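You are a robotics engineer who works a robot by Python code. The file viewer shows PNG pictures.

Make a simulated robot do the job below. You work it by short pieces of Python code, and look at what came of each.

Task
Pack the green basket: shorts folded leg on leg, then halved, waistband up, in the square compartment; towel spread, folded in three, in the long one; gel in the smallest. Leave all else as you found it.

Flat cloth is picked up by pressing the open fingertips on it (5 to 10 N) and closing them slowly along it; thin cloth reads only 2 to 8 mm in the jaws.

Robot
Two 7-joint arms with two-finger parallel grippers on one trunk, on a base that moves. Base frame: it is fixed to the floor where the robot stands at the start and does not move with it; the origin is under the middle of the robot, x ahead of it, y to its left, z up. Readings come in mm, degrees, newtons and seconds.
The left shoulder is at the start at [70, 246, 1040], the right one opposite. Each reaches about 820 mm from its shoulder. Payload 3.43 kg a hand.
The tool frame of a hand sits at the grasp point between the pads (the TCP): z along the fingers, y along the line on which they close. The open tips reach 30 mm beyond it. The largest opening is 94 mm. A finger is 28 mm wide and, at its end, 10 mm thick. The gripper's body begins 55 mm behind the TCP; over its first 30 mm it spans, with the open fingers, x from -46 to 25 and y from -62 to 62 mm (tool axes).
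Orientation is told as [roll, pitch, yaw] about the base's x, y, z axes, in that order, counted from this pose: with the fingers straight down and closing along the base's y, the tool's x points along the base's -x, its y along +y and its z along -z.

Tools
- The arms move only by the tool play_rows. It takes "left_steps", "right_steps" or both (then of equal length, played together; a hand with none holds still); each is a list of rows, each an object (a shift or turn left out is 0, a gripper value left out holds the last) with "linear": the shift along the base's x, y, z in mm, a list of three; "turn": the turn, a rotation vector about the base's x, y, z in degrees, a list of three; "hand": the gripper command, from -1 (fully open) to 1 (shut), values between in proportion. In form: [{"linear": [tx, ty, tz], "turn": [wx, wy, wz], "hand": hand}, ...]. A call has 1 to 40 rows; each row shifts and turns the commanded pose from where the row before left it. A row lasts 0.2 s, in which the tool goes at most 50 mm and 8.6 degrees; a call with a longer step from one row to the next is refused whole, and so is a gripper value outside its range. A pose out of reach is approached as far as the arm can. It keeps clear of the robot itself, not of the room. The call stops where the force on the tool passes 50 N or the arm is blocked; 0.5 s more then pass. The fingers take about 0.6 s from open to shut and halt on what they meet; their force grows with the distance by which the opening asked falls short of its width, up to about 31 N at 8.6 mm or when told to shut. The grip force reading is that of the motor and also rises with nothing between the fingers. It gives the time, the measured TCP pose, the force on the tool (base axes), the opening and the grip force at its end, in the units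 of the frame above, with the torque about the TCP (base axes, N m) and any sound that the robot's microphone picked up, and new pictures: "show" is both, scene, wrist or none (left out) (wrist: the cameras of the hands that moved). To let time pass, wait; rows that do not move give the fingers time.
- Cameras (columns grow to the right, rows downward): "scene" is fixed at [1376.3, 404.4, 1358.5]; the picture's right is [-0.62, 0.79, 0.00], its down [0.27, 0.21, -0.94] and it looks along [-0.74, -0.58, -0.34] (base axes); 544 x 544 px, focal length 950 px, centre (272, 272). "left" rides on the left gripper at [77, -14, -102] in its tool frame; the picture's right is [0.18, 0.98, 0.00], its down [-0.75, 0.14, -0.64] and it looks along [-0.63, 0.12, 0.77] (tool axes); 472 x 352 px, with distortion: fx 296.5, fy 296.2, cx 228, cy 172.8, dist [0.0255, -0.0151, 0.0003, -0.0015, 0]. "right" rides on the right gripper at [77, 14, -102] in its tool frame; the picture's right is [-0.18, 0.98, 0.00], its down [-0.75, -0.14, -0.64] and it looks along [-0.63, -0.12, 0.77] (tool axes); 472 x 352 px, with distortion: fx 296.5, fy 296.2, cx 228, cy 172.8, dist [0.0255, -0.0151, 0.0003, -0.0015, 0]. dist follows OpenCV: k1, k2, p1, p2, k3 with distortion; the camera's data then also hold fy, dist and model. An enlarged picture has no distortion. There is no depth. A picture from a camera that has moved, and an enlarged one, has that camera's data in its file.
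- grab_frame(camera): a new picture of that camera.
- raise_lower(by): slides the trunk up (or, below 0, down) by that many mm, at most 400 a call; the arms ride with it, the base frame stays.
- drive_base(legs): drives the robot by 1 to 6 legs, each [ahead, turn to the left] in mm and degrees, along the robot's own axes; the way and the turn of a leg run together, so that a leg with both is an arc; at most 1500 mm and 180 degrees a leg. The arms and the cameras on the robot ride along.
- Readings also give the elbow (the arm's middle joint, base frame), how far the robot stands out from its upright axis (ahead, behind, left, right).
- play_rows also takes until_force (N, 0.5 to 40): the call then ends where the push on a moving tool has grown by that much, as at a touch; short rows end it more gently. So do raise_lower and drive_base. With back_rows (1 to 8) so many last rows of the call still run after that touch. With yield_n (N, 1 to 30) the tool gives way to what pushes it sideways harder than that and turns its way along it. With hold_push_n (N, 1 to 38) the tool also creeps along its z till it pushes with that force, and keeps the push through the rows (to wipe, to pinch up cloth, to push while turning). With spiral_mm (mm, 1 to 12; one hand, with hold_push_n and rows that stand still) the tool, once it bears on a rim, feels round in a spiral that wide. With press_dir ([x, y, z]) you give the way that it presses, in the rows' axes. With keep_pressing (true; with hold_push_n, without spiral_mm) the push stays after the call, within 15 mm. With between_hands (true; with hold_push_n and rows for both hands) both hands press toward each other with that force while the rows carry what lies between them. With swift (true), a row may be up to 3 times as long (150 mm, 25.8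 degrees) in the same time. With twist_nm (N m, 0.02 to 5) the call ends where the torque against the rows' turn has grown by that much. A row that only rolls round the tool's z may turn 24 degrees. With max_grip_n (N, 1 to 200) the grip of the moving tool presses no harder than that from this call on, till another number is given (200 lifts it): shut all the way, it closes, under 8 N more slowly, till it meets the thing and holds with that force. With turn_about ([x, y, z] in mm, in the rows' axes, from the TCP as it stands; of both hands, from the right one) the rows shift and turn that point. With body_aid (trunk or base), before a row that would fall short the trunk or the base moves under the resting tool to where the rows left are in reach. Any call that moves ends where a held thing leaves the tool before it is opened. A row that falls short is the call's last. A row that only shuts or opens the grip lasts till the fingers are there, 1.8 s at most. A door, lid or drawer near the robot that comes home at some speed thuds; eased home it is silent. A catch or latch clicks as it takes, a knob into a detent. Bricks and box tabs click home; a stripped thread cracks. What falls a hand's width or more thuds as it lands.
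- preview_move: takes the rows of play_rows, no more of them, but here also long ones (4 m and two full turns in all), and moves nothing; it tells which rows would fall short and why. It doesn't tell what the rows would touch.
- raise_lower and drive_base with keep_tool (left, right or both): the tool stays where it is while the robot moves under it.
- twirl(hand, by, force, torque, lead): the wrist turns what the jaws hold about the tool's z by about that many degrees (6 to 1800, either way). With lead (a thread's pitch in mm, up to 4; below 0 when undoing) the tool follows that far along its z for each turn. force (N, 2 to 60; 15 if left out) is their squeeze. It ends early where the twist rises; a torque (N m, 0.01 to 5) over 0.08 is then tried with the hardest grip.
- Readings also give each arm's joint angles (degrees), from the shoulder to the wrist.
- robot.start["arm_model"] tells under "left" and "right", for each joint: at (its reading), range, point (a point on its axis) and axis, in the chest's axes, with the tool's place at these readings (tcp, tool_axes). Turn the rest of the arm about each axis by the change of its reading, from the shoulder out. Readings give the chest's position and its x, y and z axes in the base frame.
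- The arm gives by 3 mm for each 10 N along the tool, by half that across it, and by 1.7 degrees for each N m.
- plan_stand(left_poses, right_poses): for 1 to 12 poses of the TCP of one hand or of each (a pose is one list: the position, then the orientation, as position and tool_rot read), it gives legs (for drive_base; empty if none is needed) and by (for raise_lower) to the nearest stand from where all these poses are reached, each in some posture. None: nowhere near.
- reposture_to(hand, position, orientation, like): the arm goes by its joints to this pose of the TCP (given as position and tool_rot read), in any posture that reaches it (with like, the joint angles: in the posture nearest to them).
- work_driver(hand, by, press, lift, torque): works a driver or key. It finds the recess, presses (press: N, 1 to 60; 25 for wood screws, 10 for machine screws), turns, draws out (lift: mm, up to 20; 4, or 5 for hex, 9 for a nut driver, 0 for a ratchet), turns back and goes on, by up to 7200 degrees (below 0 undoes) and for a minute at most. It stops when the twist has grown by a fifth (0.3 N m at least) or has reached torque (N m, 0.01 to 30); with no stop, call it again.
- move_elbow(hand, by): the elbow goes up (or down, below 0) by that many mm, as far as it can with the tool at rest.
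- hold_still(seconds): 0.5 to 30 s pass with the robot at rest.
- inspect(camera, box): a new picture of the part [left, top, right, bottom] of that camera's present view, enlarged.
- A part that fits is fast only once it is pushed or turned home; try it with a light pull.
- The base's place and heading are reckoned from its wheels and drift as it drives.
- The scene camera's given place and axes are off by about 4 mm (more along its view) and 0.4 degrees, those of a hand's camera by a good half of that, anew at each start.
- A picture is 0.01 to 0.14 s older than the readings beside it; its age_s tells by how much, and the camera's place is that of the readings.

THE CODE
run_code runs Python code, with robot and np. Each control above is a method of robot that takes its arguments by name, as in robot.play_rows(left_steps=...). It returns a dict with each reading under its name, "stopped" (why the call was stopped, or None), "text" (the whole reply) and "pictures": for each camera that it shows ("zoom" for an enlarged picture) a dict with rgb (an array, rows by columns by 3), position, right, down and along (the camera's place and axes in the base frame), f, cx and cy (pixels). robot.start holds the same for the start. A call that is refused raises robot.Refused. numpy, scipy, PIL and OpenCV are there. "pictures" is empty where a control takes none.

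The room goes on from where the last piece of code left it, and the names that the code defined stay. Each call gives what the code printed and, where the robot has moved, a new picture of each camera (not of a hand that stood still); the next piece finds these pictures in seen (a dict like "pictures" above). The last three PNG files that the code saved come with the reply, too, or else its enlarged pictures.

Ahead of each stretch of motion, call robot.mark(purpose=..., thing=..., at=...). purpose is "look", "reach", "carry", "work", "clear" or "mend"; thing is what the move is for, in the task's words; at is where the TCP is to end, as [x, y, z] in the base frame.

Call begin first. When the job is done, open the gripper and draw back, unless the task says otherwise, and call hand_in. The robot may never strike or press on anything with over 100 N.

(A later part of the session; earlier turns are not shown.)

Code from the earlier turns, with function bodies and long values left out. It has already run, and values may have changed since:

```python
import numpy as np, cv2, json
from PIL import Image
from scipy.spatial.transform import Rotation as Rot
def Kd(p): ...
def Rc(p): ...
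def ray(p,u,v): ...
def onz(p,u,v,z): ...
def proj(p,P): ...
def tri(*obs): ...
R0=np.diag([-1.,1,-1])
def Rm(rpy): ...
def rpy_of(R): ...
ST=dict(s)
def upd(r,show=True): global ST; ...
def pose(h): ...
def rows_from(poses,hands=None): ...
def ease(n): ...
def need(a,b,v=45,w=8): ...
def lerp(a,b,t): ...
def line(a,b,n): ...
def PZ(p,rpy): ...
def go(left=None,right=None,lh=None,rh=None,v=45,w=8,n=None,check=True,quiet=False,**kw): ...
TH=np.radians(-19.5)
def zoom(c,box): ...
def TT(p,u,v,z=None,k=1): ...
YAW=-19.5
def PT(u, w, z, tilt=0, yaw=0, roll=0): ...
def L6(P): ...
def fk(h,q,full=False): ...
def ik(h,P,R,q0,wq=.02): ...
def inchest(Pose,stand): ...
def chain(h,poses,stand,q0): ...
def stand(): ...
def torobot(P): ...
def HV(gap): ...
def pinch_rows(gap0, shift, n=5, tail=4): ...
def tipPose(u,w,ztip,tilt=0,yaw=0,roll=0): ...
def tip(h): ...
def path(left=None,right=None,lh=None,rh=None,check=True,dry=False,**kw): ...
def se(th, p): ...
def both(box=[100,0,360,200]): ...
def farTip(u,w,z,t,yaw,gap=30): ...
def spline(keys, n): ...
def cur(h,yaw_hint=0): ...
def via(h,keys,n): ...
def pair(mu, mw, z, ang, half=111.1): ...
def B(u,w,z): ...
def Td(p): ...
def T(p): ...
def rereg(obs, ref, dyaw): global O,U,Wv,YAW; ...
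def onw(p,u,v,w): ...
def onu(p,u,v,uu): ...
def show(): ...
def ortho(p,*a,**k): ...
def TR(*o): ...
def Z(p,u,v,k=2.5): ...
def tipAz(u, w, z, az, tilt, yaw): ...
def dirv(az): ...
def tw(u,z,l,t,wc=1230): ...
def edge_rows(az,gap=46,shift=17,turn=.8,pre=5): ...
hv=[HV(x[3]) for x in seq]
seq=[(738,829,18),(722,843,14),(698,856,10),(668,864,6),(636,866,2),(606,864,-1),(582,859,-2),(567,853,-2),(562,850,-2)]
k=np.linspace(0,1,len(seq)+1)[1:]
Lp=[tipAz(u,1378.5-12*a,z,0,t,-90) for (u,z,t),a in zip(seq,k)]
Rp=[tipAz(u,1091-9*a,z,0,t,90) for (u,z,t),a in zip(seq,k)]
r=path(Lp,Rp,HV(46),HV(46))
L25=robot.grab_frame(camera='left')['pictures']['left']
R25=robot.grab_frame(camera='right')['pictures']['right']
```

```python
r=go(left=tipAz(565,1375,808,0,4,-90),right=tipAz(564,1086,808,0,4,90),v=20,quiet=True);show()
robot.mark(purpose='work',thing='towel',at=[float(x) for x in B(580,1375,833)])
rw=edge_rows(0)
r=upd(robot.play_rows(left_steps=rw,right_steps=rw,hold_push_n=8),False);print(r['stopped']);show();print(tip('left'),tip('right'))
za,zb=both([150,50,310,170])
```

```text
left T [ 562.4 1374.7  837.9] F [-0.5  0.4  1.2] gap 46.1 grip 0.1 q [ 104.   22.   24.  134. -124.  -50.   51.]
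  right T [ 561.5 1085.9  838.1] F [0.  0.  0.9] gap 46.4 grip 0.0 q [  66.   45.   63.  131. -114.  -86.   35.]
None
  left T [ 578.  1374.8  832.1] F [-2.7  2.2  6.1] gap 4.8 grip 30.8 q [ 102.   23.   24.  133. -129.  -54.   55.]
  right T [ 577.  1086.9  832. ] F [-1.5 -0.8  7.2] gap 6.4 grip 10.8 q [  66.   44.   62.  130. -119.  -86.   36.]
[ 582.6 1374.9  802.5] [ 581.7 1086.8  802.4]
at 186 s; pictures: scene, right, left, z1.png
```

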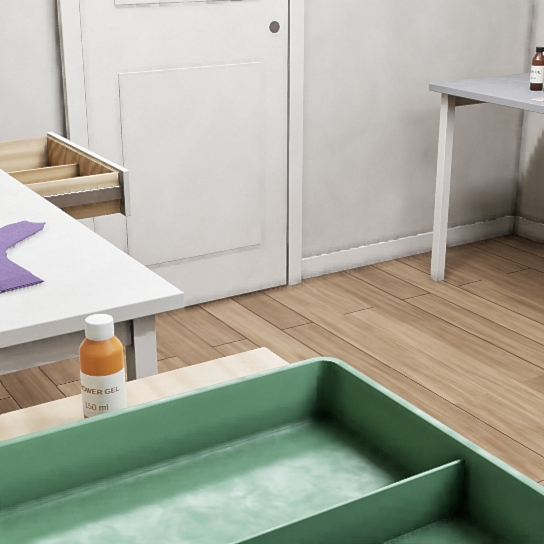

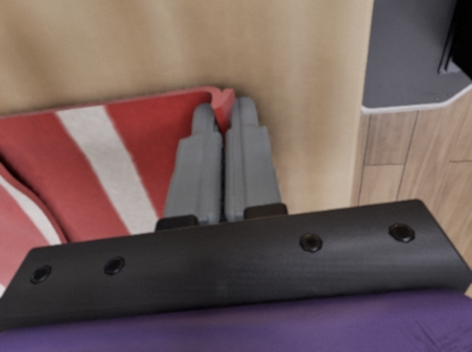

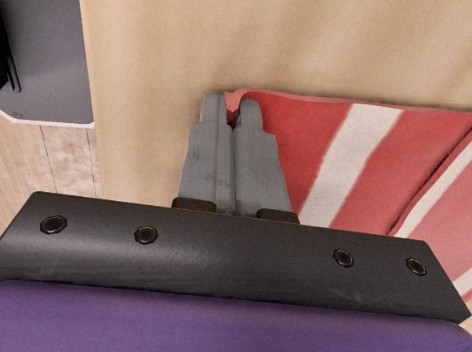

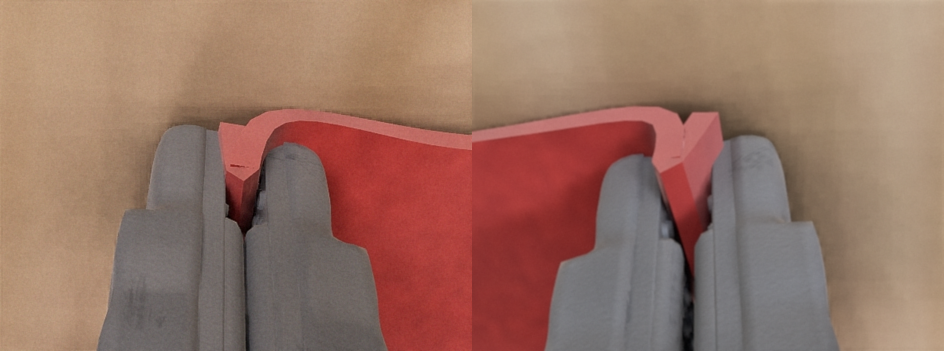

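```python
seq=[(585,811,8),(593,829,6),(605,849,4),(620,870,2),(638,890,0),(657,907,-2),(675,919,-4),(687,924,-5)]
Lp=[tipAz(u+.5,1375,z,0,t,-90) for u,z,t in seq];Rp=[tipAz(u-.5,1087.5,z,0,t,90) for u,z,t in seq]
robot.mark(purpose='work',thing='towel',at=[float(x) for x in B(880,1379,846)])
r=path(Lp,Rp)
if r is not None:
    r=upd(robot.drive_base(legs=[[80,0]]),False);print(r['stopped'],stand());show();print(tip('left'),tip('right'))
    L26=robot.grab_frame(camera='left')['pictures']['left'];R26=robot.grab_frame(camera='right')['pictures']['right']
    ortho(L26,620,1000,1200,1480,z=806,sc=2,grid=20,name='o1.png');ortho(R26,620,1000,1000,1280,z=806,sc=2,grid=20,name='o2.png')
```

```text
t 187.7 stopped None
  left T [ 692.2 1375.3  952.4] F [-0.5  0.5 -0.2] gap 4.5 grip 30.8 q [127.  26.  28. 121. -55. -48. -14.]
  right T [ 691.5 1087.2  952.7] F [-0.   0.1  0.8] gap 4.5 grip 30.9 q [ 85.  44.  76. 118. -69. -92.  12.]
None [ 383.2 1207.6   -0.3 1256.4]
  left T [ 770.9 1374.4  952.7] F [-0.5  0.8  0. ] gap 4.5 grip 31.1 q [127.  26.  28. 121. -55. -48. -14.]
  right T [ 769.9 1086.5  953. ] F [-0.3  0.5  0.2] gap 4.5 grip 31.2 q [ 85.  44.  75. 117. -69. -92.  12.]
[ 768.2 1374.5  922.8] [ 767.2 1086.5  923.1]
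at 190 s; pictures: scene, right, left, o1.png, o2.png
```

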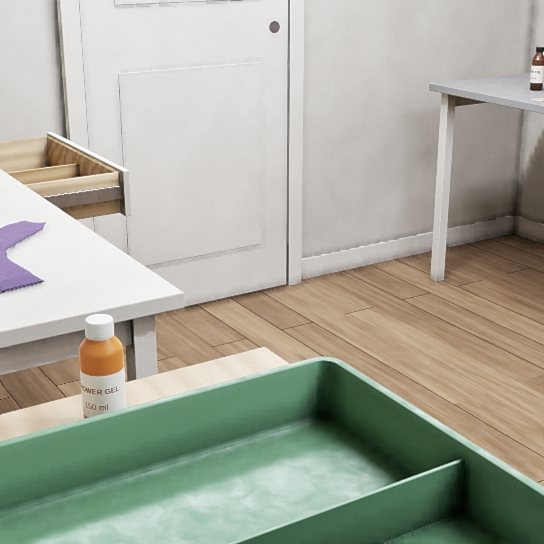

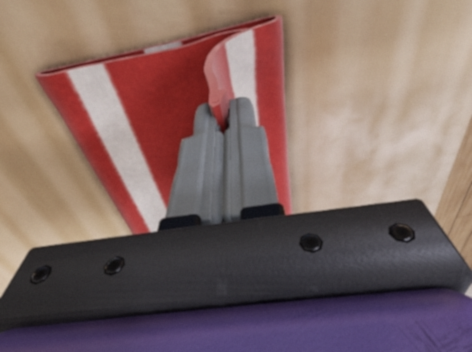

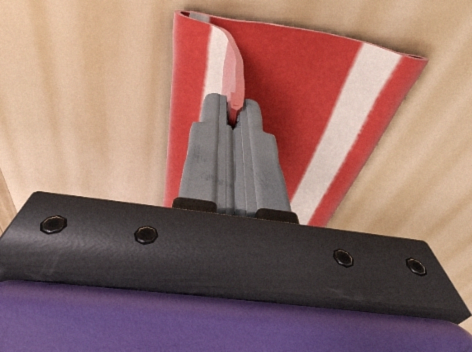

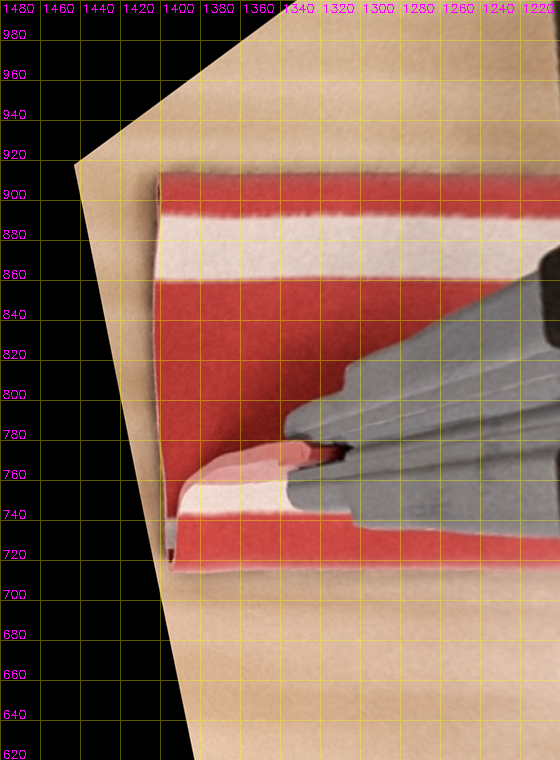

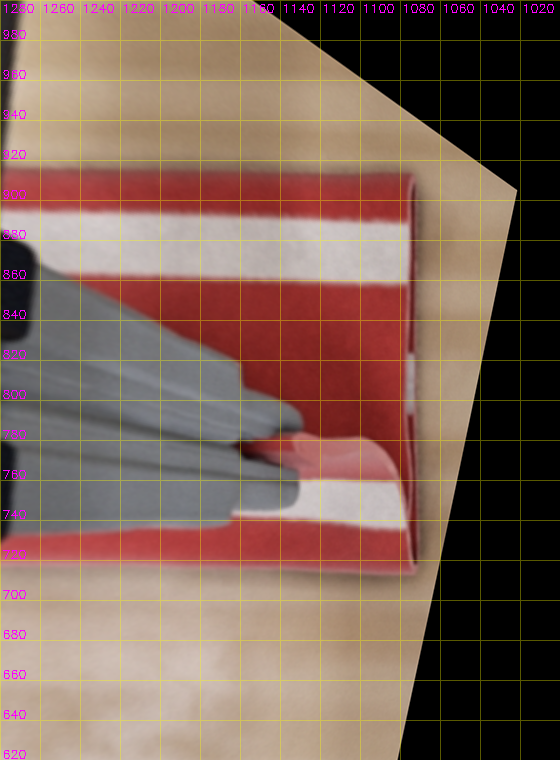

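```python
seq=[(775,916,-8,0,.1),(787,903,-13,0,.25),(800,887,-19,0,.45),(812,869,-25,0,.65),(824,851,-31,0,.85),(834,835,-36,0,1),(841,824,-39,0,1),(843,821,-40,0,1),(839,825,-40,16,1),(834,830,-39,30,1),(839,830,-36,30,1),(849,829,-31,30,1),(860,829,-25,30,1),(870,831,-19,30,1),(878,843,-13,34,1),(882,862,-7,40,1)]
Lp=[tipAz(u+.5,1374.5+5.5*k,z,0,t,-90) for u,z,t,g,k in seq];Rp=[tipAz(u-.5,1086.5+5.5*k,z,0,t,90) for u,z,t,g,k in seq];hv=[HV(x[3]) for x in seq]
robot.mark(purpose='work',thing='towel',at=[float(x) for x in Lp[7][0]])
r=path(Lp,Rp,hv,hv)
if r is not None:
    L27=robot.grab_frame(camera='left')['pictures']['left'];R27=robot.grab_frame(camera='right')['pictures']['right']
    ortho(L27,660,980,1150,1450,z=810,sc=2,grid=20,name='o1.png');ortho(R27,660,980,1020,1320,z=810,sc=2,grid=20,name='o2.png')
```

```text
t 193.9 stopped None
  left T [ 887.6 1380.1  891.2] F [0.1 0.5 0.1] gap 39.7 grip 0.1 q [107.  20.  33.  87. -40. -56. -34.]
  right T [ 886.5 1091.9  891.3] F [0.2 0.2 0.3] gap 39.7 grip 0.0 q [ 80.  28.  74.  83. -65. -86. -10.]
at 194 s; pictures: scene, right, left, o1.png, o2.png
```

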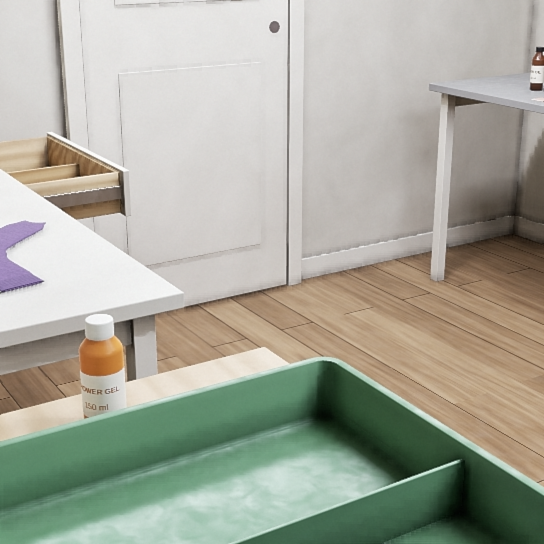

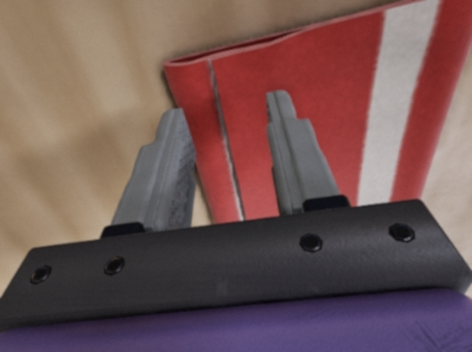

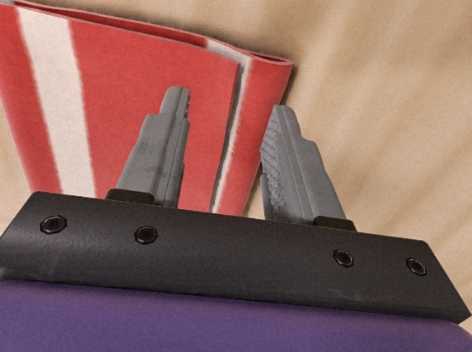

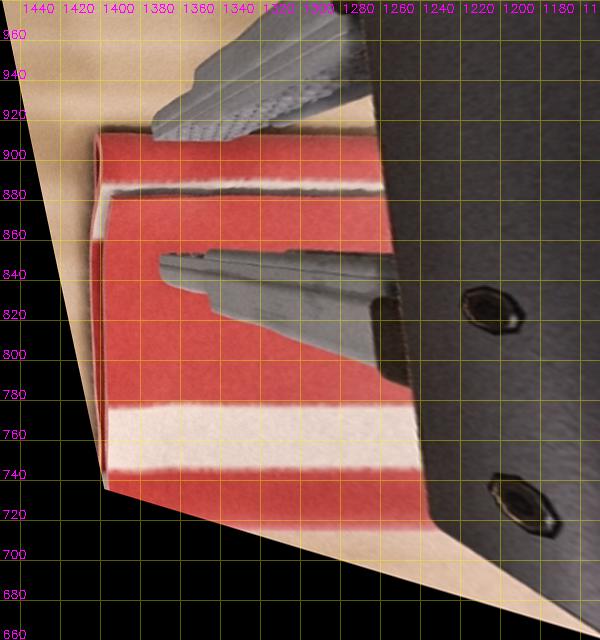

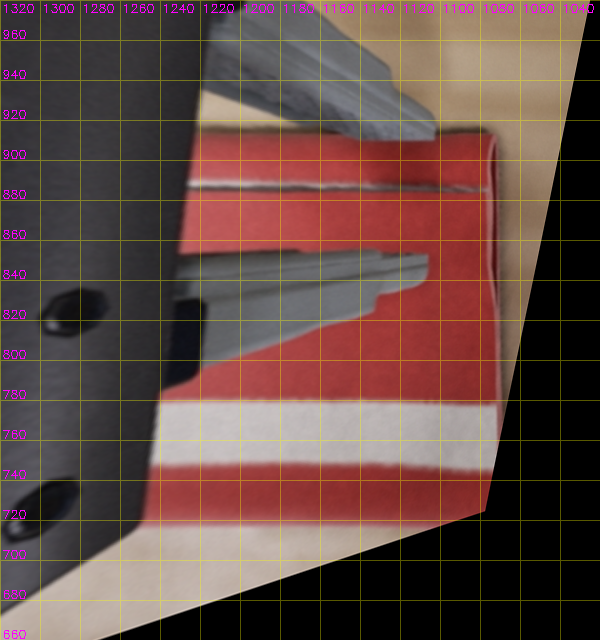

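```python
def tipG(u,w,z,az,tilt,yaw,roll=0):
    R=Rot.from_euler('z',YAW+az,degrees=True).as_matrix()@Rot.from_euler('y',-tilt,degrees=True).as_matrix()@Rot.from_euler('x',roll,degrees=True).as_matrix()@Rot.from_euler('z',yaw,degrees=True).as_matrix()@R0
    return B(u,w,z)-30*R[:,2],R
n=13;e=ease(n)[1:];tl0,tr0=tip('left'),tip('right')
Lp=[tipG(tl0[0]+(748-tl0[0])*min(1,1.4*t-.4*t*t),tl0[1]+(1096-tl0[1])*t,tl0[2]+10*t+25*np.sin(np.pi*t),90*t,-7+15*t,-90,-10*t) for t in e]
Rp=[tipG(tr0[0]+(872-tr0[0])*t,tr0[1]+(1096-tr0[1])*t,tr0[2]+10*t,90*t,-7+15*t,90,10*t) for t in e]
path(Lp,Rp,dry=True)
L2p=Lp+[tipG(748,1097,840,90,8,-90,-10),tipG(748,1097,810,90,8,-90,-10),tipG(748,1110,810,90,15,-90,-10),tipG(748,1122,810,90,22,-90,-10)]
R2p=Rp+[tipG(872,1097,840,90,8,90,10),tipG(872,1097,810,90,8,90,10),tipG(872,1110,810,90,15,90,10),tipG(872,1122,810,90,22,90,10)]
path(L2p,R2p,dry=True)
```

```text
rows 13 max 28.8 7.7 every row is in reach
rows 17 max 31.5 7.7 every row is in reach
at 194 s; pictures: scene
```

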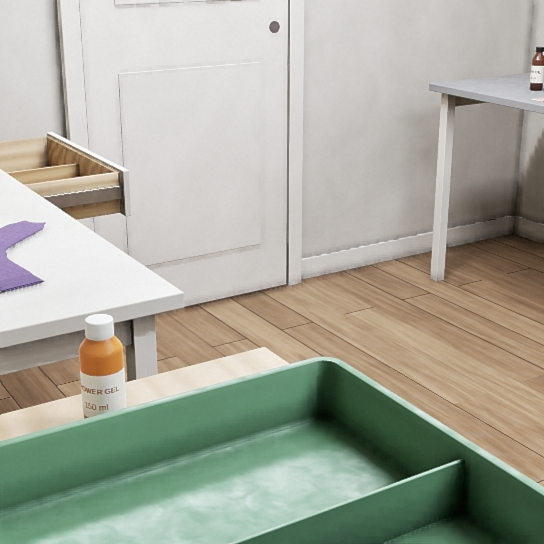

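```python
robot.mark(purpose='reach',thing='towel',at=[float(x) for x in B(742,1097,838)])
r=path(Lp,Rp,HV(66),HV(66))
L28=robot.grab_frame(camera='left')['pictures']['left'];R28=robot.grab_frame(camera='right')['pictures']['right']
ortho(L28,680,950,1020,1220,z=808,sc=3,grid=20,name='o1.png');ortho(R28,680,950,1020,1220,z=808,sc=3,grid=20,name='o2.png')
```

```text
t 197.9 stopped None
  left T [ 743.  1091.3  900.7] F [-0.5  1.2 -0.3] gap 65.6 grip 0.1 q [ 90. -13.  62.  86. -72. -86. 127.]
  right T [ 877.7 1091.6  900.7] F [-0.4  0.2  0. ] gap 65.6 grip 0.0 q [  72.   34.   87.   85.  -64.  -91. -104.]
at 198 s; pictures: scene, right, left, o1.png, o2.png
```

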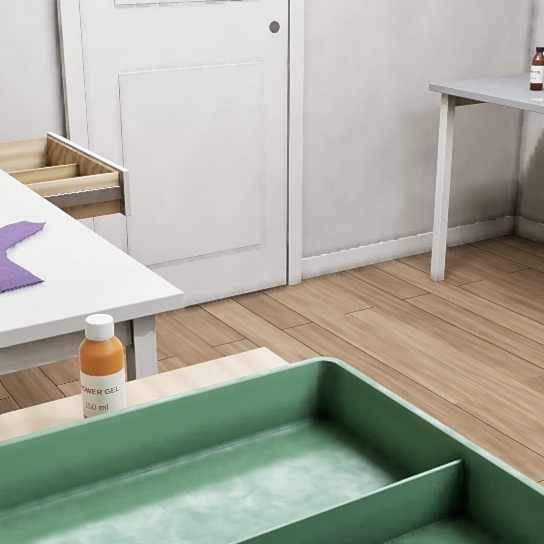

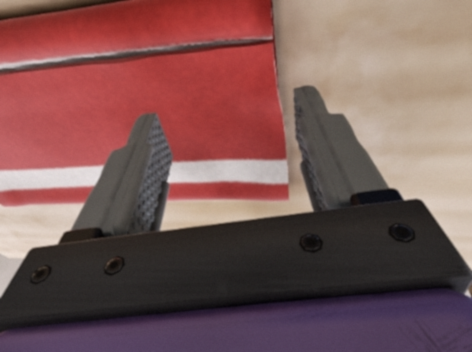

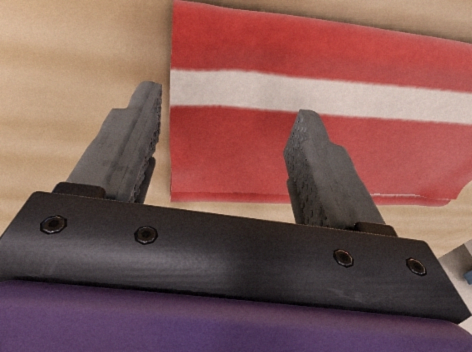

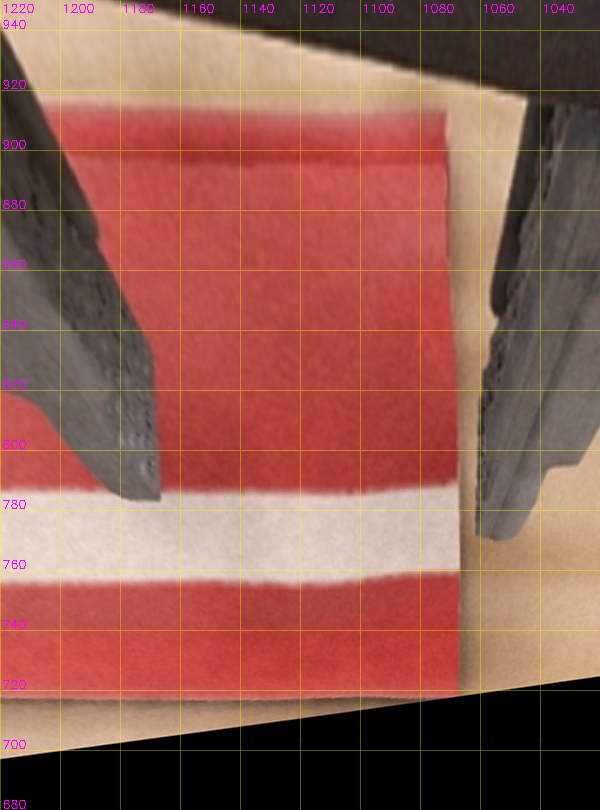

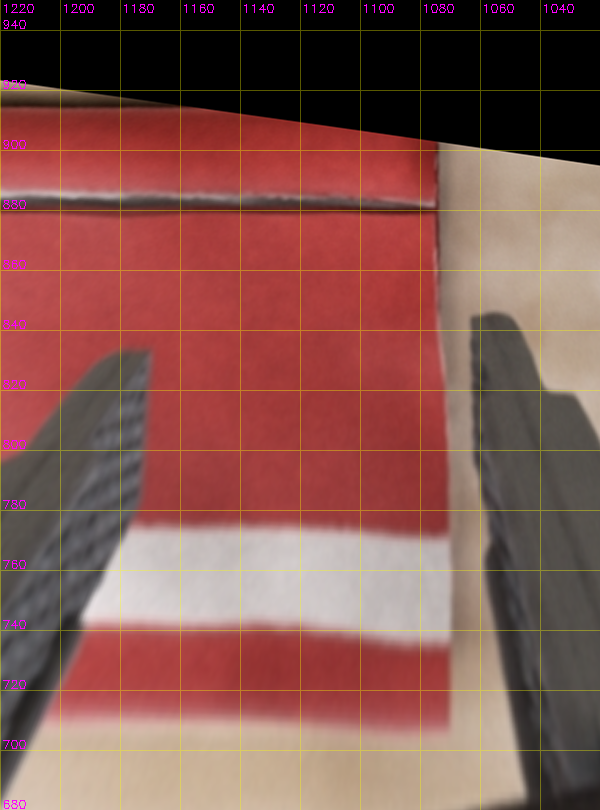

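```python
r=go(left=tipG(748,1095,814,90,7.5,-90,-10),right=tipG(870,1099,814,90,7.5,90,10),v=22,quiet=True);show()
robot.mark(purpose='work',thing='towel',at=[float(x) for x in B(742,1110,840)])
r=upd(robot.play_rows(left_steps=[{}]*6,right_steps=[{}]*6,hold_push_n=9),False);print(r['stopped']);show();print(tip('left'),tip('right'),ST['left_torque'],ST['right_torque'])
za,zb=both([100,30,380,230])
```

```text
left T [ 742.4 1091.3  843. ] F [0.2 1.6 1.4] gap 65.6 grip 0.1 q [ 82. -15.  57.  81. -80. -80. 125.]
  right T [ 874.9 1095.5  842.8] F [-0.4 -0.3  0.7] gap 65.6 grip 0.1 q [  67.   30.   85.   78.  -70.  -84. -108.]
None
  left T [ 743.8 1092.5  837. ] F [0.1 0.6 7.5] gap 65.6 grip 0.1 q [ 82. -15.  57.  80. -81. -79. 124.]
  right T [ 874.  1096.1  836.7] F [ 0.8 -1.2  8.9] gap 65.6 grip 0.1 q [  67.   29.   84.   78.  -71.  -83. -108.]
[ 749.1 1096.1  807.7] [ 869.  1099.8  807.4] [-0.15, 0.05, -0.04] [-0.19, -0.01, -0.03]
at 201 s; pictures: scene, right, left, z1.png
```

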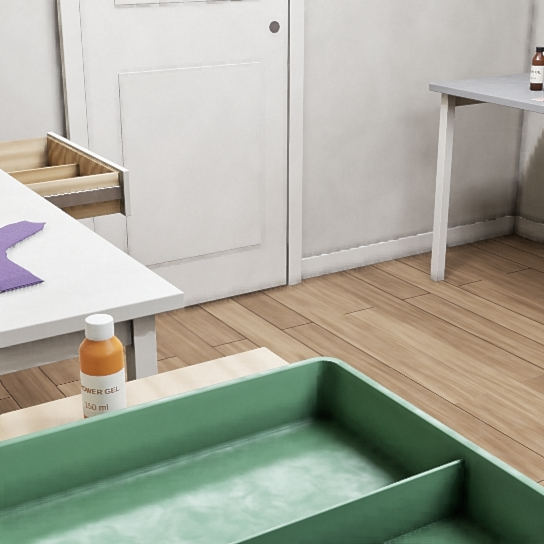

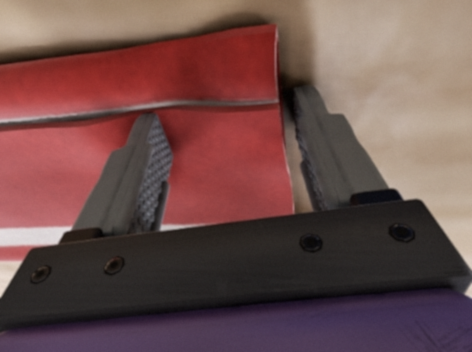

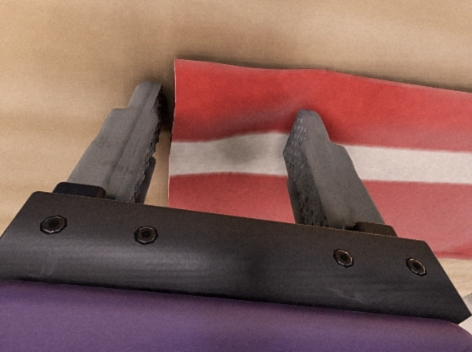

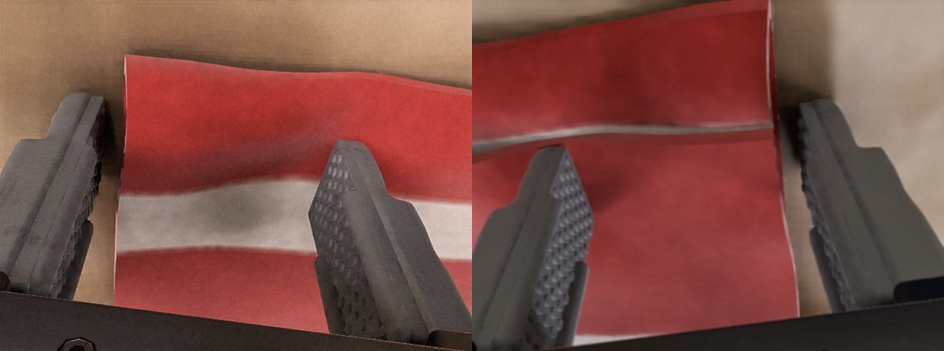

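```python
def close_rows(h,roll,yaw,gaps,tilts,g0=65.6,t0=7.5,az=90,dz=-1.0):
    n_=dirv(az);up=np.array([0,0,1.])
    def yv(t): return n_*np.cos(np.radians(t))+up*np.sin(np.radians(t))
    tc=B(*tip(h));Q=tc+g0/2*yv(t0)+up*dz
    P=[]
    for g,t in zip(gaps,tilts):
        c=T(Q-g/2*yv(t));P.append(tipG(*c,az,t,yaw,roll))
    return P
gaps=[59,52,45,38,31,24,17];tilts=[7.7,8.3,9.2,10.5,12.3,14.8,17]
hv=[HV(g) for g in gaps[:-1]]+[1.0]
rl=rows_from([pose('left')]+close_rows('left',-10,-90,gaps,tilts),hv)+[{'hand':1.0}]*3
rr=rows_from([pose('right')]+close_rows('right',10,90,gaps,tilts),hv)+[{'hand':1.0}]*3
r=upd(robot.play_rows(left_steps=rl,right_steps=rr,hold_push_n=9),False);print(r['stopped']);show();print(tip('left'),tip('right'),ST['left_torque'],ST['right_torque'])
za,zb=both([130,10,330,160])
```

```text
None
  left T [ 743.1 1110.5  838.8] F [ 1.1 -1.3 10.5] gap 12.2 grip 29.9 q [ 83. -20.  54.  75. -71. -88. 125.]
  right T [ 872.1 1115.4  838.5] F [-3.3 -1.6 10.9] gap 12.5 grip 28.1 q [  64.   31.   88.   77.  -67.  -77. -118.]
[ 748.5 1119.2  810.6] [ 866.6 1124.3  810.4] [-0.11, -0.03, -0.08] [0.06, 0.09, -0.01]
at 206 s; pictures: scene, right, left, z1.png
```

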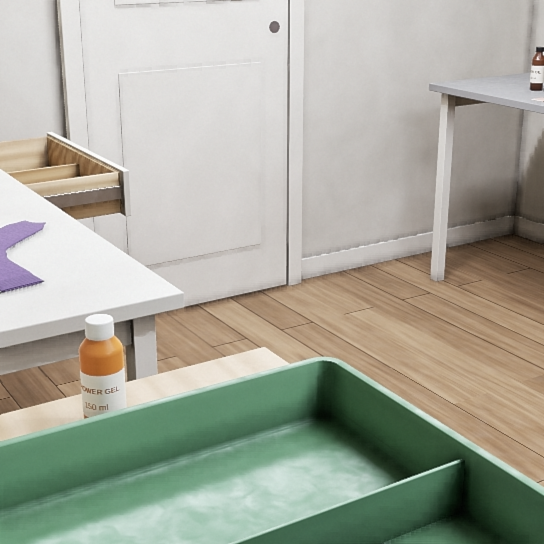

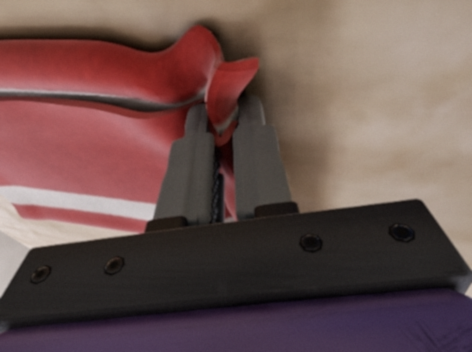

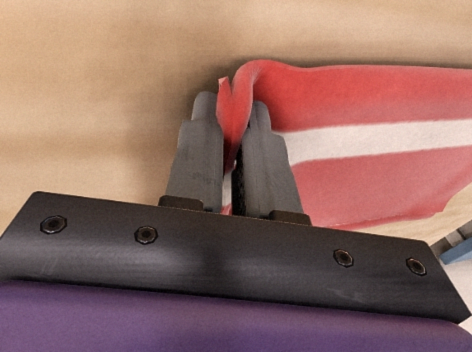

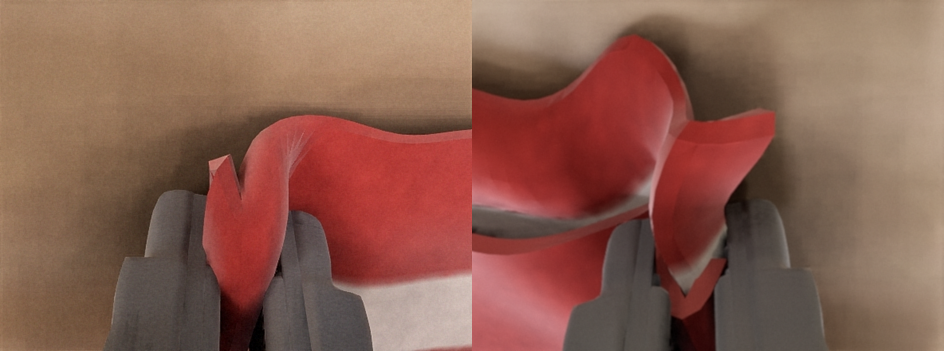

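```python
def pairT(mu,mw,z,az,tilt,half=59.5,roll=10):
    a=np.radians(az+90);c,s_=np.cos(a),np.sin(a)
    return tipG(mu+half*c,mw+half*s_,z,az,tilt,-90,-roll),tipG(mu-half*c,mw-half*s_,z,az,tilt,90,roll)
m0=(tip('left')+tip('right'))/2;print(m0,np.linalg.norm(tip('left')-tip('right')))
zs=[820,838,860,885,912,940,968,996,1024,1052,1080,1106,1130,1150,1166,1178,1186,1190,1190,1190,1190,1190,1190,1190]
n=len(zs);e=np.r_[np.zeros(9),np.cumsum([.3,.6,1,1,1,1,1,1,1,1,1,1,1,.6,.3])];e/=e[-1]
k=np.clip((np.array(zs)-810)/280,0,1)
PP=[pairT(m0[0]+(835-m0[0])*b,m0[1]+60*a-45*b,z,(92.5-2.5*min(1,a*3))*(1-b),17-7*a) for z,a,b in zip(zs,k,e)]
robot.mark(purpose='carry',thing='towel',at=[float(x) for x in B(680,195,848)])
path([p[0] for p in PP],[p[1] for p in PP],dry=True)
r=path([p[0] for p in PP],[p[1] for p in PP])
```

```text
[ 807.6 1121.8  810.5] 118.25312947448184
rows 24 max 29.5 7.0 every row is in reach
t 211.2 stopped None
  left T [ 831.1 1202.2 1215.4] F [-1.   0.5  0.5] gap 10.6 grip 24.1 q [  95.   24.  108.  104.  -48. -120.   31.]
  right T [ 831.1 1073.2 1214.2] F [0.5 0.8 0.2] gap 10.9 grip 24.0 q [126.  50.  75. 116. -39. -95.   0.]
at 211 s; pictures: scene, right, left
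```

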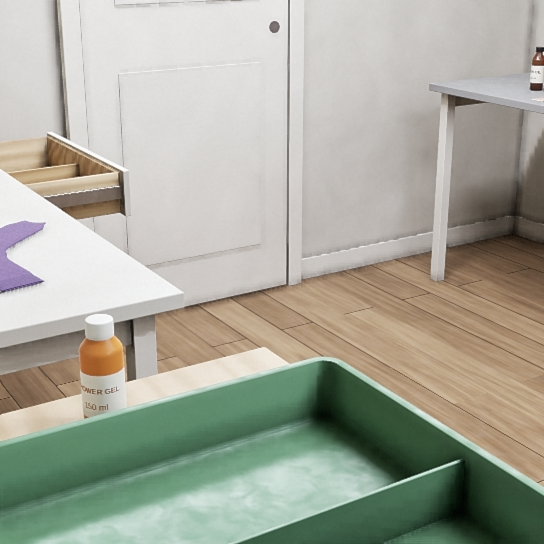

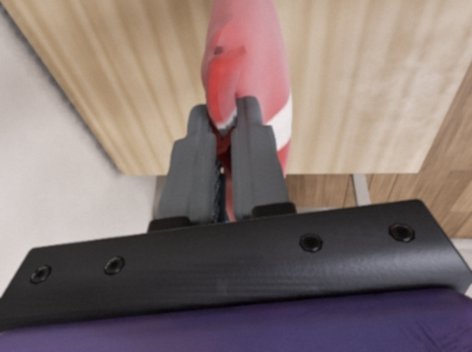

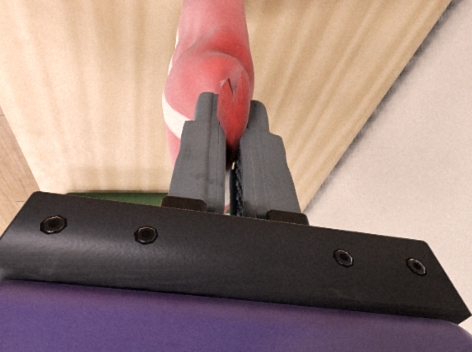

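```python
r=upd(robot.drive_base(legs=[[-75,0],[0,-90],[1000,0],[0,90]]),False);print(r['stopped'],stand());show();print(tip('left'),tip('right'))
L29=robot.grab_frame(camera='left')['pictures']['left'];R29=robot.grab_frame(camera='right')['pictures']['right']
ortho(L29,480,1150,-250,400,z=879,sc=1.3,grid=50,name='o1.png');ortho(R29,480,1150,-50,700,z=866,sc=1.3,grid=50,name='o2.png')
```

```text
None [ 334.6  202.5    3.4 1256.7]
  left T [ 778.8  226.4 1215. ] F [-0.7  0.1  0.2] gap 9.9 grip 22.8 q [  95.   24.  108.  104.  -48. -120.   31.]
  right T [ 787.9   97.1 1214.5] F [ 0.3  1.3 -0.1] gap 10.2 grip 22.2 q [126.  50.  74. 116. -39. -94.   0.]
[ 784.1  221.7 1185.9] [ 792.5  102.6 1185.4]
at 227 s; pictures: scene, right, left, o1.png, o2.png
```

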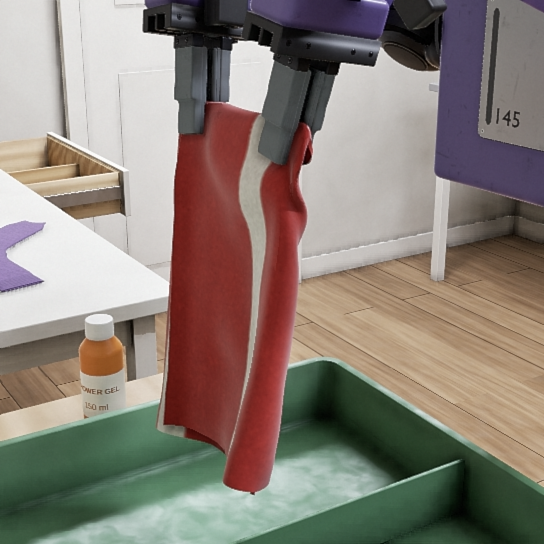

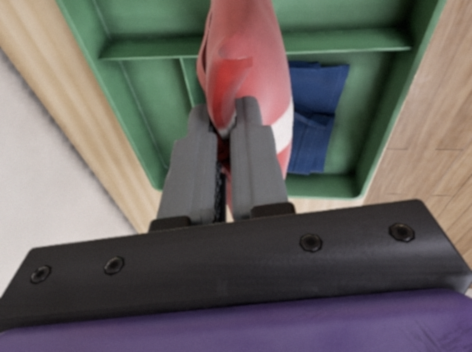

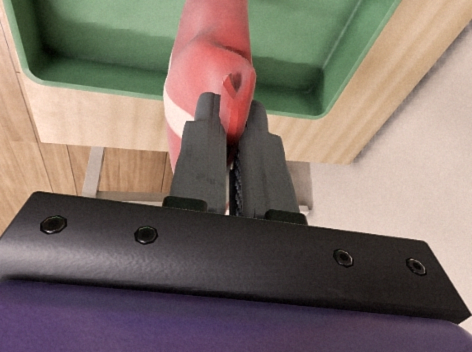

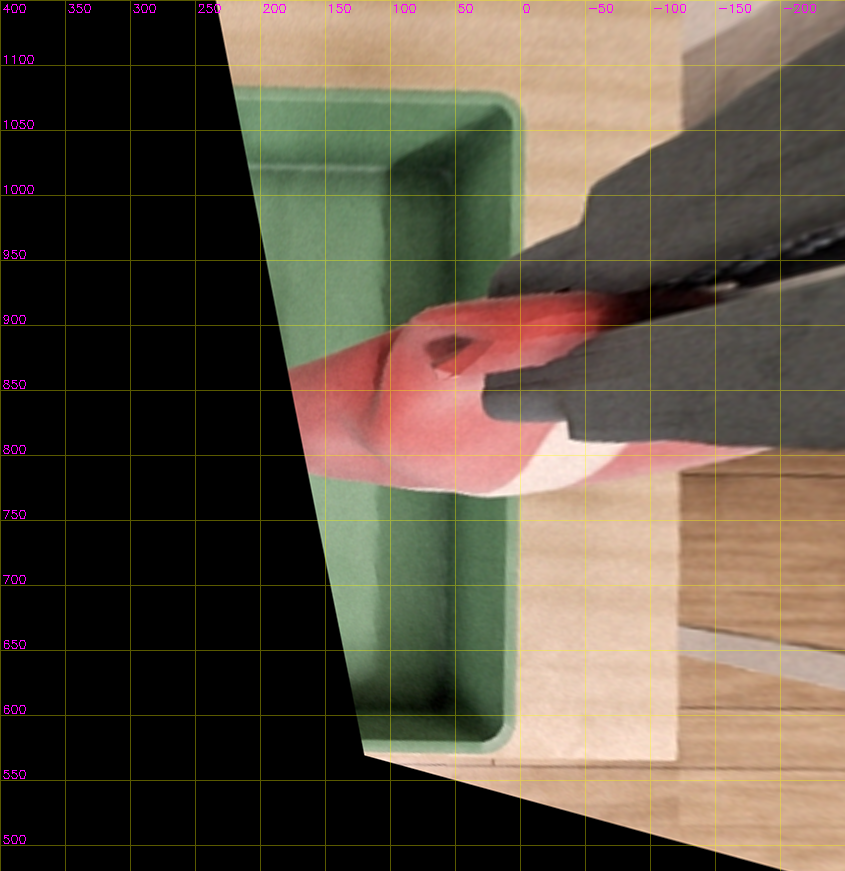

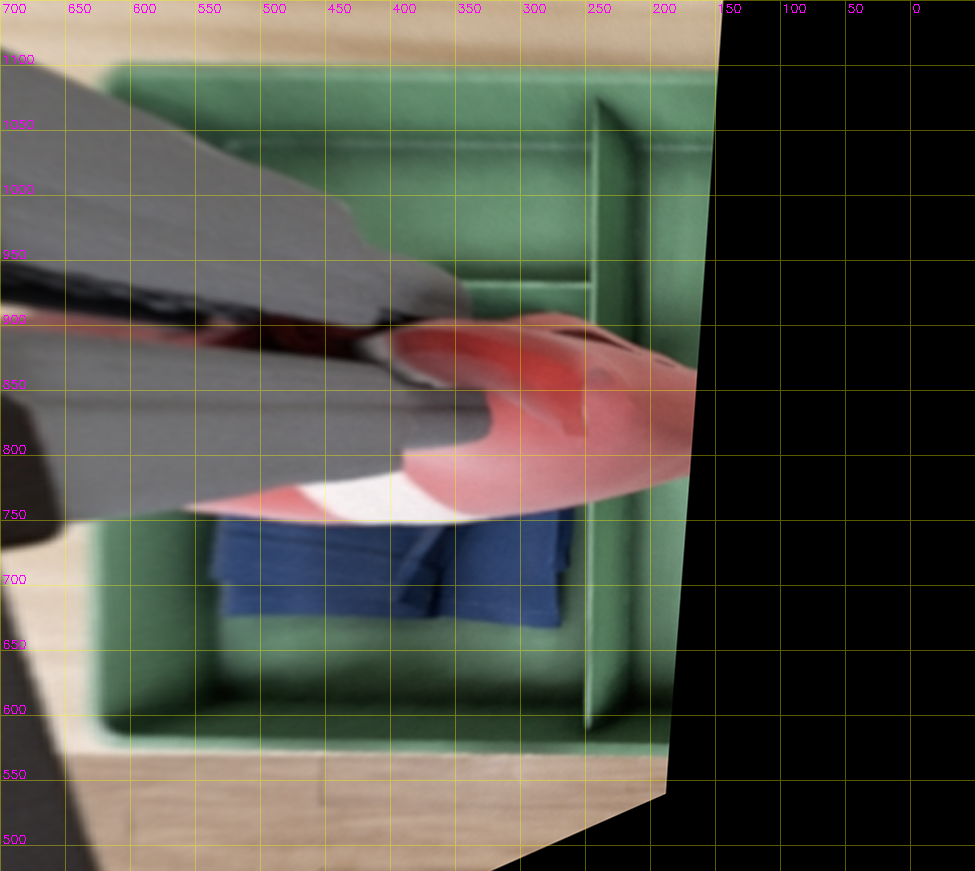

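```python
rereg((931,244),(915,252),-0.8)
print(stand(),tip('left'),tip('right'))
S29=seen['scene']
U0=np.array([np.cos(TH),np.sin(TH),0]);W0=np.array([-np.sin(TH),np.cos(TH),0])
def T0(p): return np.array([p@U0,p@W0,p[2]])
def s_onu(u,v,uu,p=None):
    o,r=ray(p or S29,u,v);o=T0(o);r=T0(r);return (o+r*(uu-o[0])/r[0]).round()
for px in[(190,134),(273,162),(158,429),(185,437),(224,484),(252,492),(268,487)]: print(px,s_onu(*px,770),s_onu(*px,790))
ortho(L29,480,1150,-250,400,z=879,sc=1,grid=50,name='o1.png');ortho(R29,480,1150,-50,700,z=865,sc=1,grid=50,name='o2.png')
z=zoom('scene',[130,330,330,530]);Image.fromarray(z['rgb']).save('z1.png')
```

```text
[ 319.2  202.2    4.2 1256.7] [ 768.4  227.6 1185.9] [ 778.4  108.7 1185.4]
(190, 134) [ 770.   81. 1180.] [ 790.  119. 1190.]
(273, 162) [ 770.  221. 1183.] [ 790.  253. 1192.]
(158, 429) [770. -19. 830.] [790.  25. 857.]
(185, 437) [770.  48. 852.] [790.  89. 878.]
(224, 484) [770. 131. 840.] [790. 167. 866.]
(252, 492) [770. 185. 860.] [790. 218. 886.]
(268, 487) [770. 213. 881.] [790. 245. 905.]
at 227 s; pictures: o1.png, o2.png, z1.png
```

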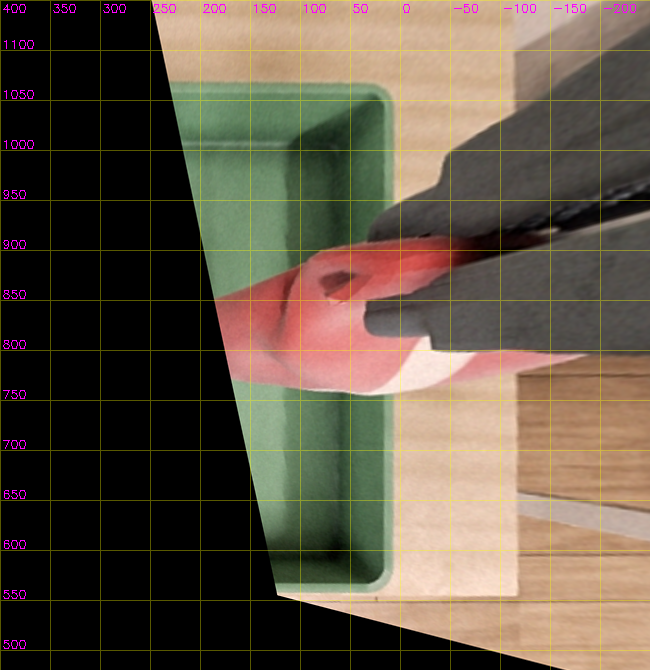

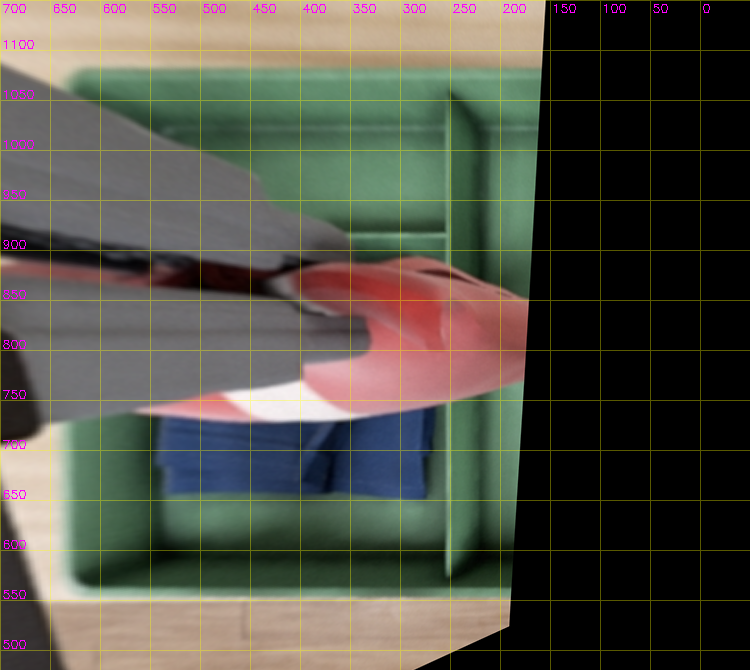

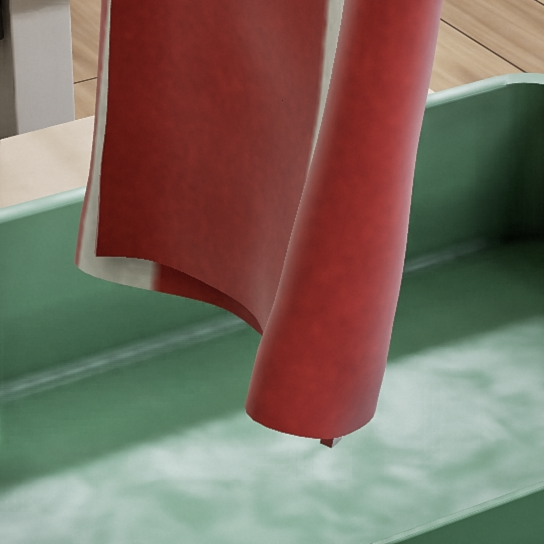

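```python
m0=(tip('left')+tip('right'))/2
prof=[(785,1188,11,.1),(812,1191,14,.35),(845,1193,17,.65),(880,1193,20,.9),(915,1191,23,1),(948,1186,26,1),(977,1176,29,1),(997,1158,30,1),(1005,1135,30,1),(1004,1112,30,1),(997,1093,30,1),(983,1078,29,1),(964,1064,28,1),(942,1048,27,1),(920,1030,26,1),(900,1013,25,1),(886,1001,24,1)]
PP=[pairT(u,m0[1]+(141-m0[1])*k,z,4.8*(1-k),t) for u,z,t,k in prof]
robot.mark(purpose='carry',thing='towel',at=[float(x) for x in B(685,205,850)])
r=path([p[0] for p in PP],[p[1] for p in PP])
```

```text
t 231.3 stopped None
  left T [ 873.7  205.3 1027.7] F [-0.5  1.1  1.2] gap 9.6 grip 21.9 q [ 70.  17. 104.  90. -99. -94.   3.]
  right T [ 873.9   76.1 1027.9] F [ 0.7  0.5 -0.1] gap 10.2 grip 21.5 q [103.  50.  65. 111. -90. -64.  -4.]
at 231 s; pictures: scene, right, left
```

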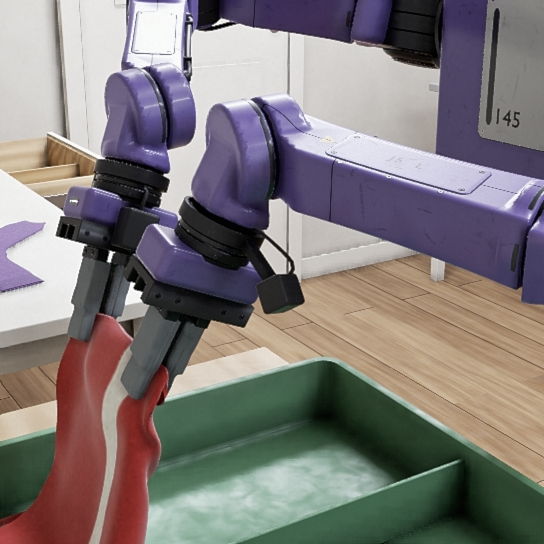

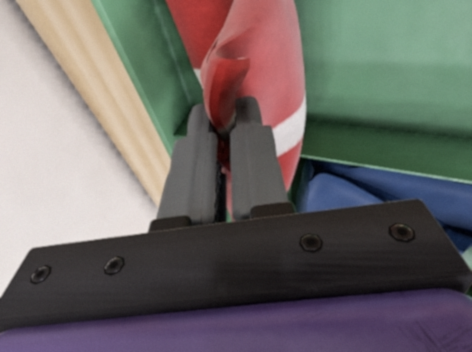

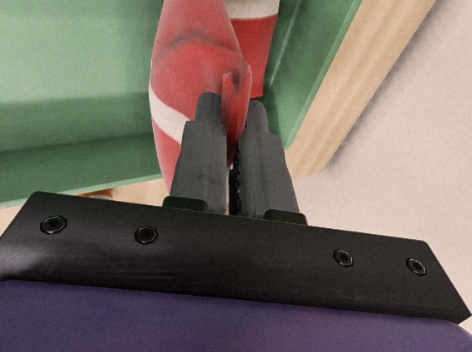

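```python
L30=seen['left'];R30=seen['right']
ortho(L30,800,1100,-20,300,z=812,sc=2,grid=20,name='o1.png');ortho(R30,800,1100,-20,300,z=812,sc=2,grid=20,name='o2.png')
```

```text
at 231 s; pictures: o1.png, o2.png
```

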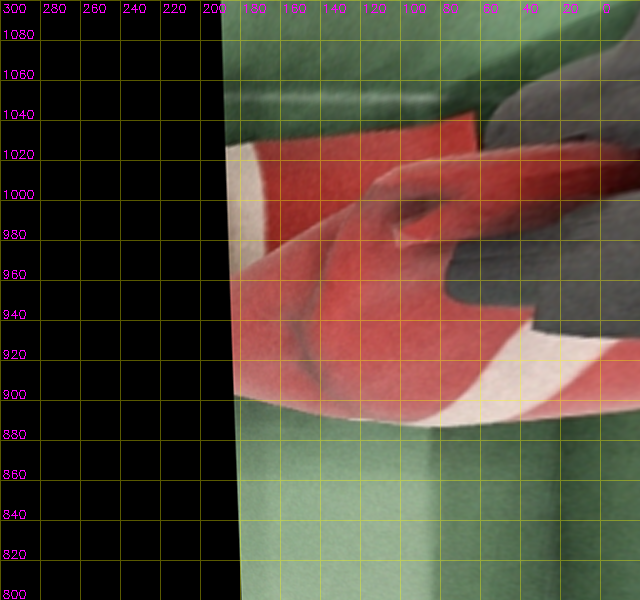

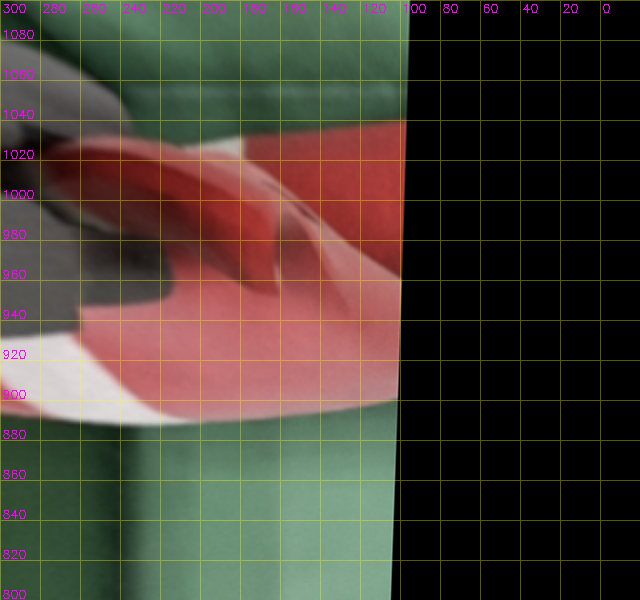

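```python
prof=[(876,993,24),(857,977,23),(837,959,22),(817,941,21),(797,923,20),(777,905,19),(758,887,18),(740,869,17),(724,852,16),(711,838,15),(701,828,14),(696,823,14)]
PP=[pairT(u,141,z,0,t) for u,z,t in prof]
r=path([p[0] for p in PP],[p[1] for p in PP])
```

```text
t 234.6 stopped None
  left T [688.2 206.4 852.5] F [-0.2  0.7  3.2] gap 9.6 grip 21.6 q [  50.   25.   89.  109. -117.  -86.   18.]
  right T [688.7  77.1 852.7] F [1.1 0.4 3. ] gap 10.2 grip 21.8 q [  82.   53.   54.  126. -123.  -60.   23.]
at 235 s; pictures: scene, right, left
```

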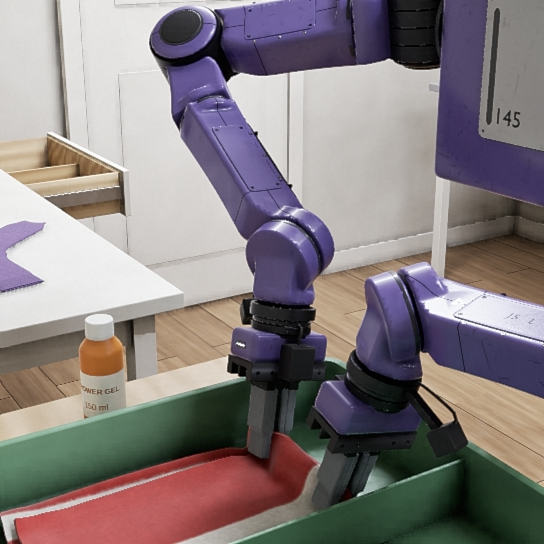

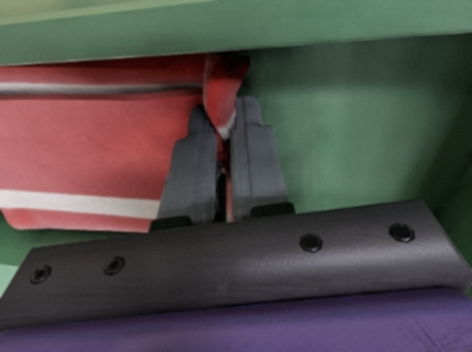

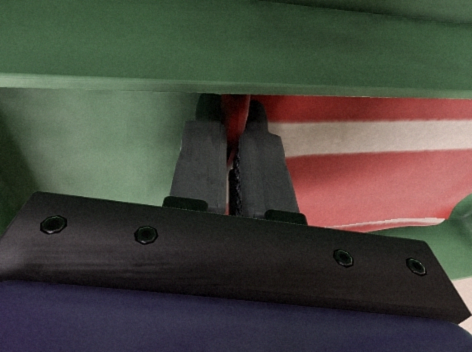

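```python
seq=[(694,824,13,20),(688,824,11,32),(682,823,9,44),(676,823,7,56),(671,823,5,66),(668,826,4,66),(665,836,3,66),(663,850,2,66)]
PP=[pairT(u,141,z,0,t) for u,z,t,g in seq];hv=[HV(x[3]) for x in seq]
robot.mark(purpose='clear',thing='towel',at=[float(x) for x in PP[-1][0][0]])
r=path([p[0] for p in PP],[p[1] for p in PP],hv,hv)
z=zoom('scene',[180,364,400,544]);Image.fromarray(z['rgb']).save('z1.png')
```

```text
t 236.9 stopped None
  left T [662.7 205.3 879. ] F [-0.6  1.3  0.4] gap 65.6 grip 0.2 q [ 54.  25.  91. 110. -98. -93.  19.]
  right T [661.6  76.7 878.8] F [-0.1 -0.   0. ] gap 66.2 grip 0.1 q [  89.   54.   53.  129. -102.  -61.   13.]
at 237 s; pictures: scene, right, left, z1.png
```

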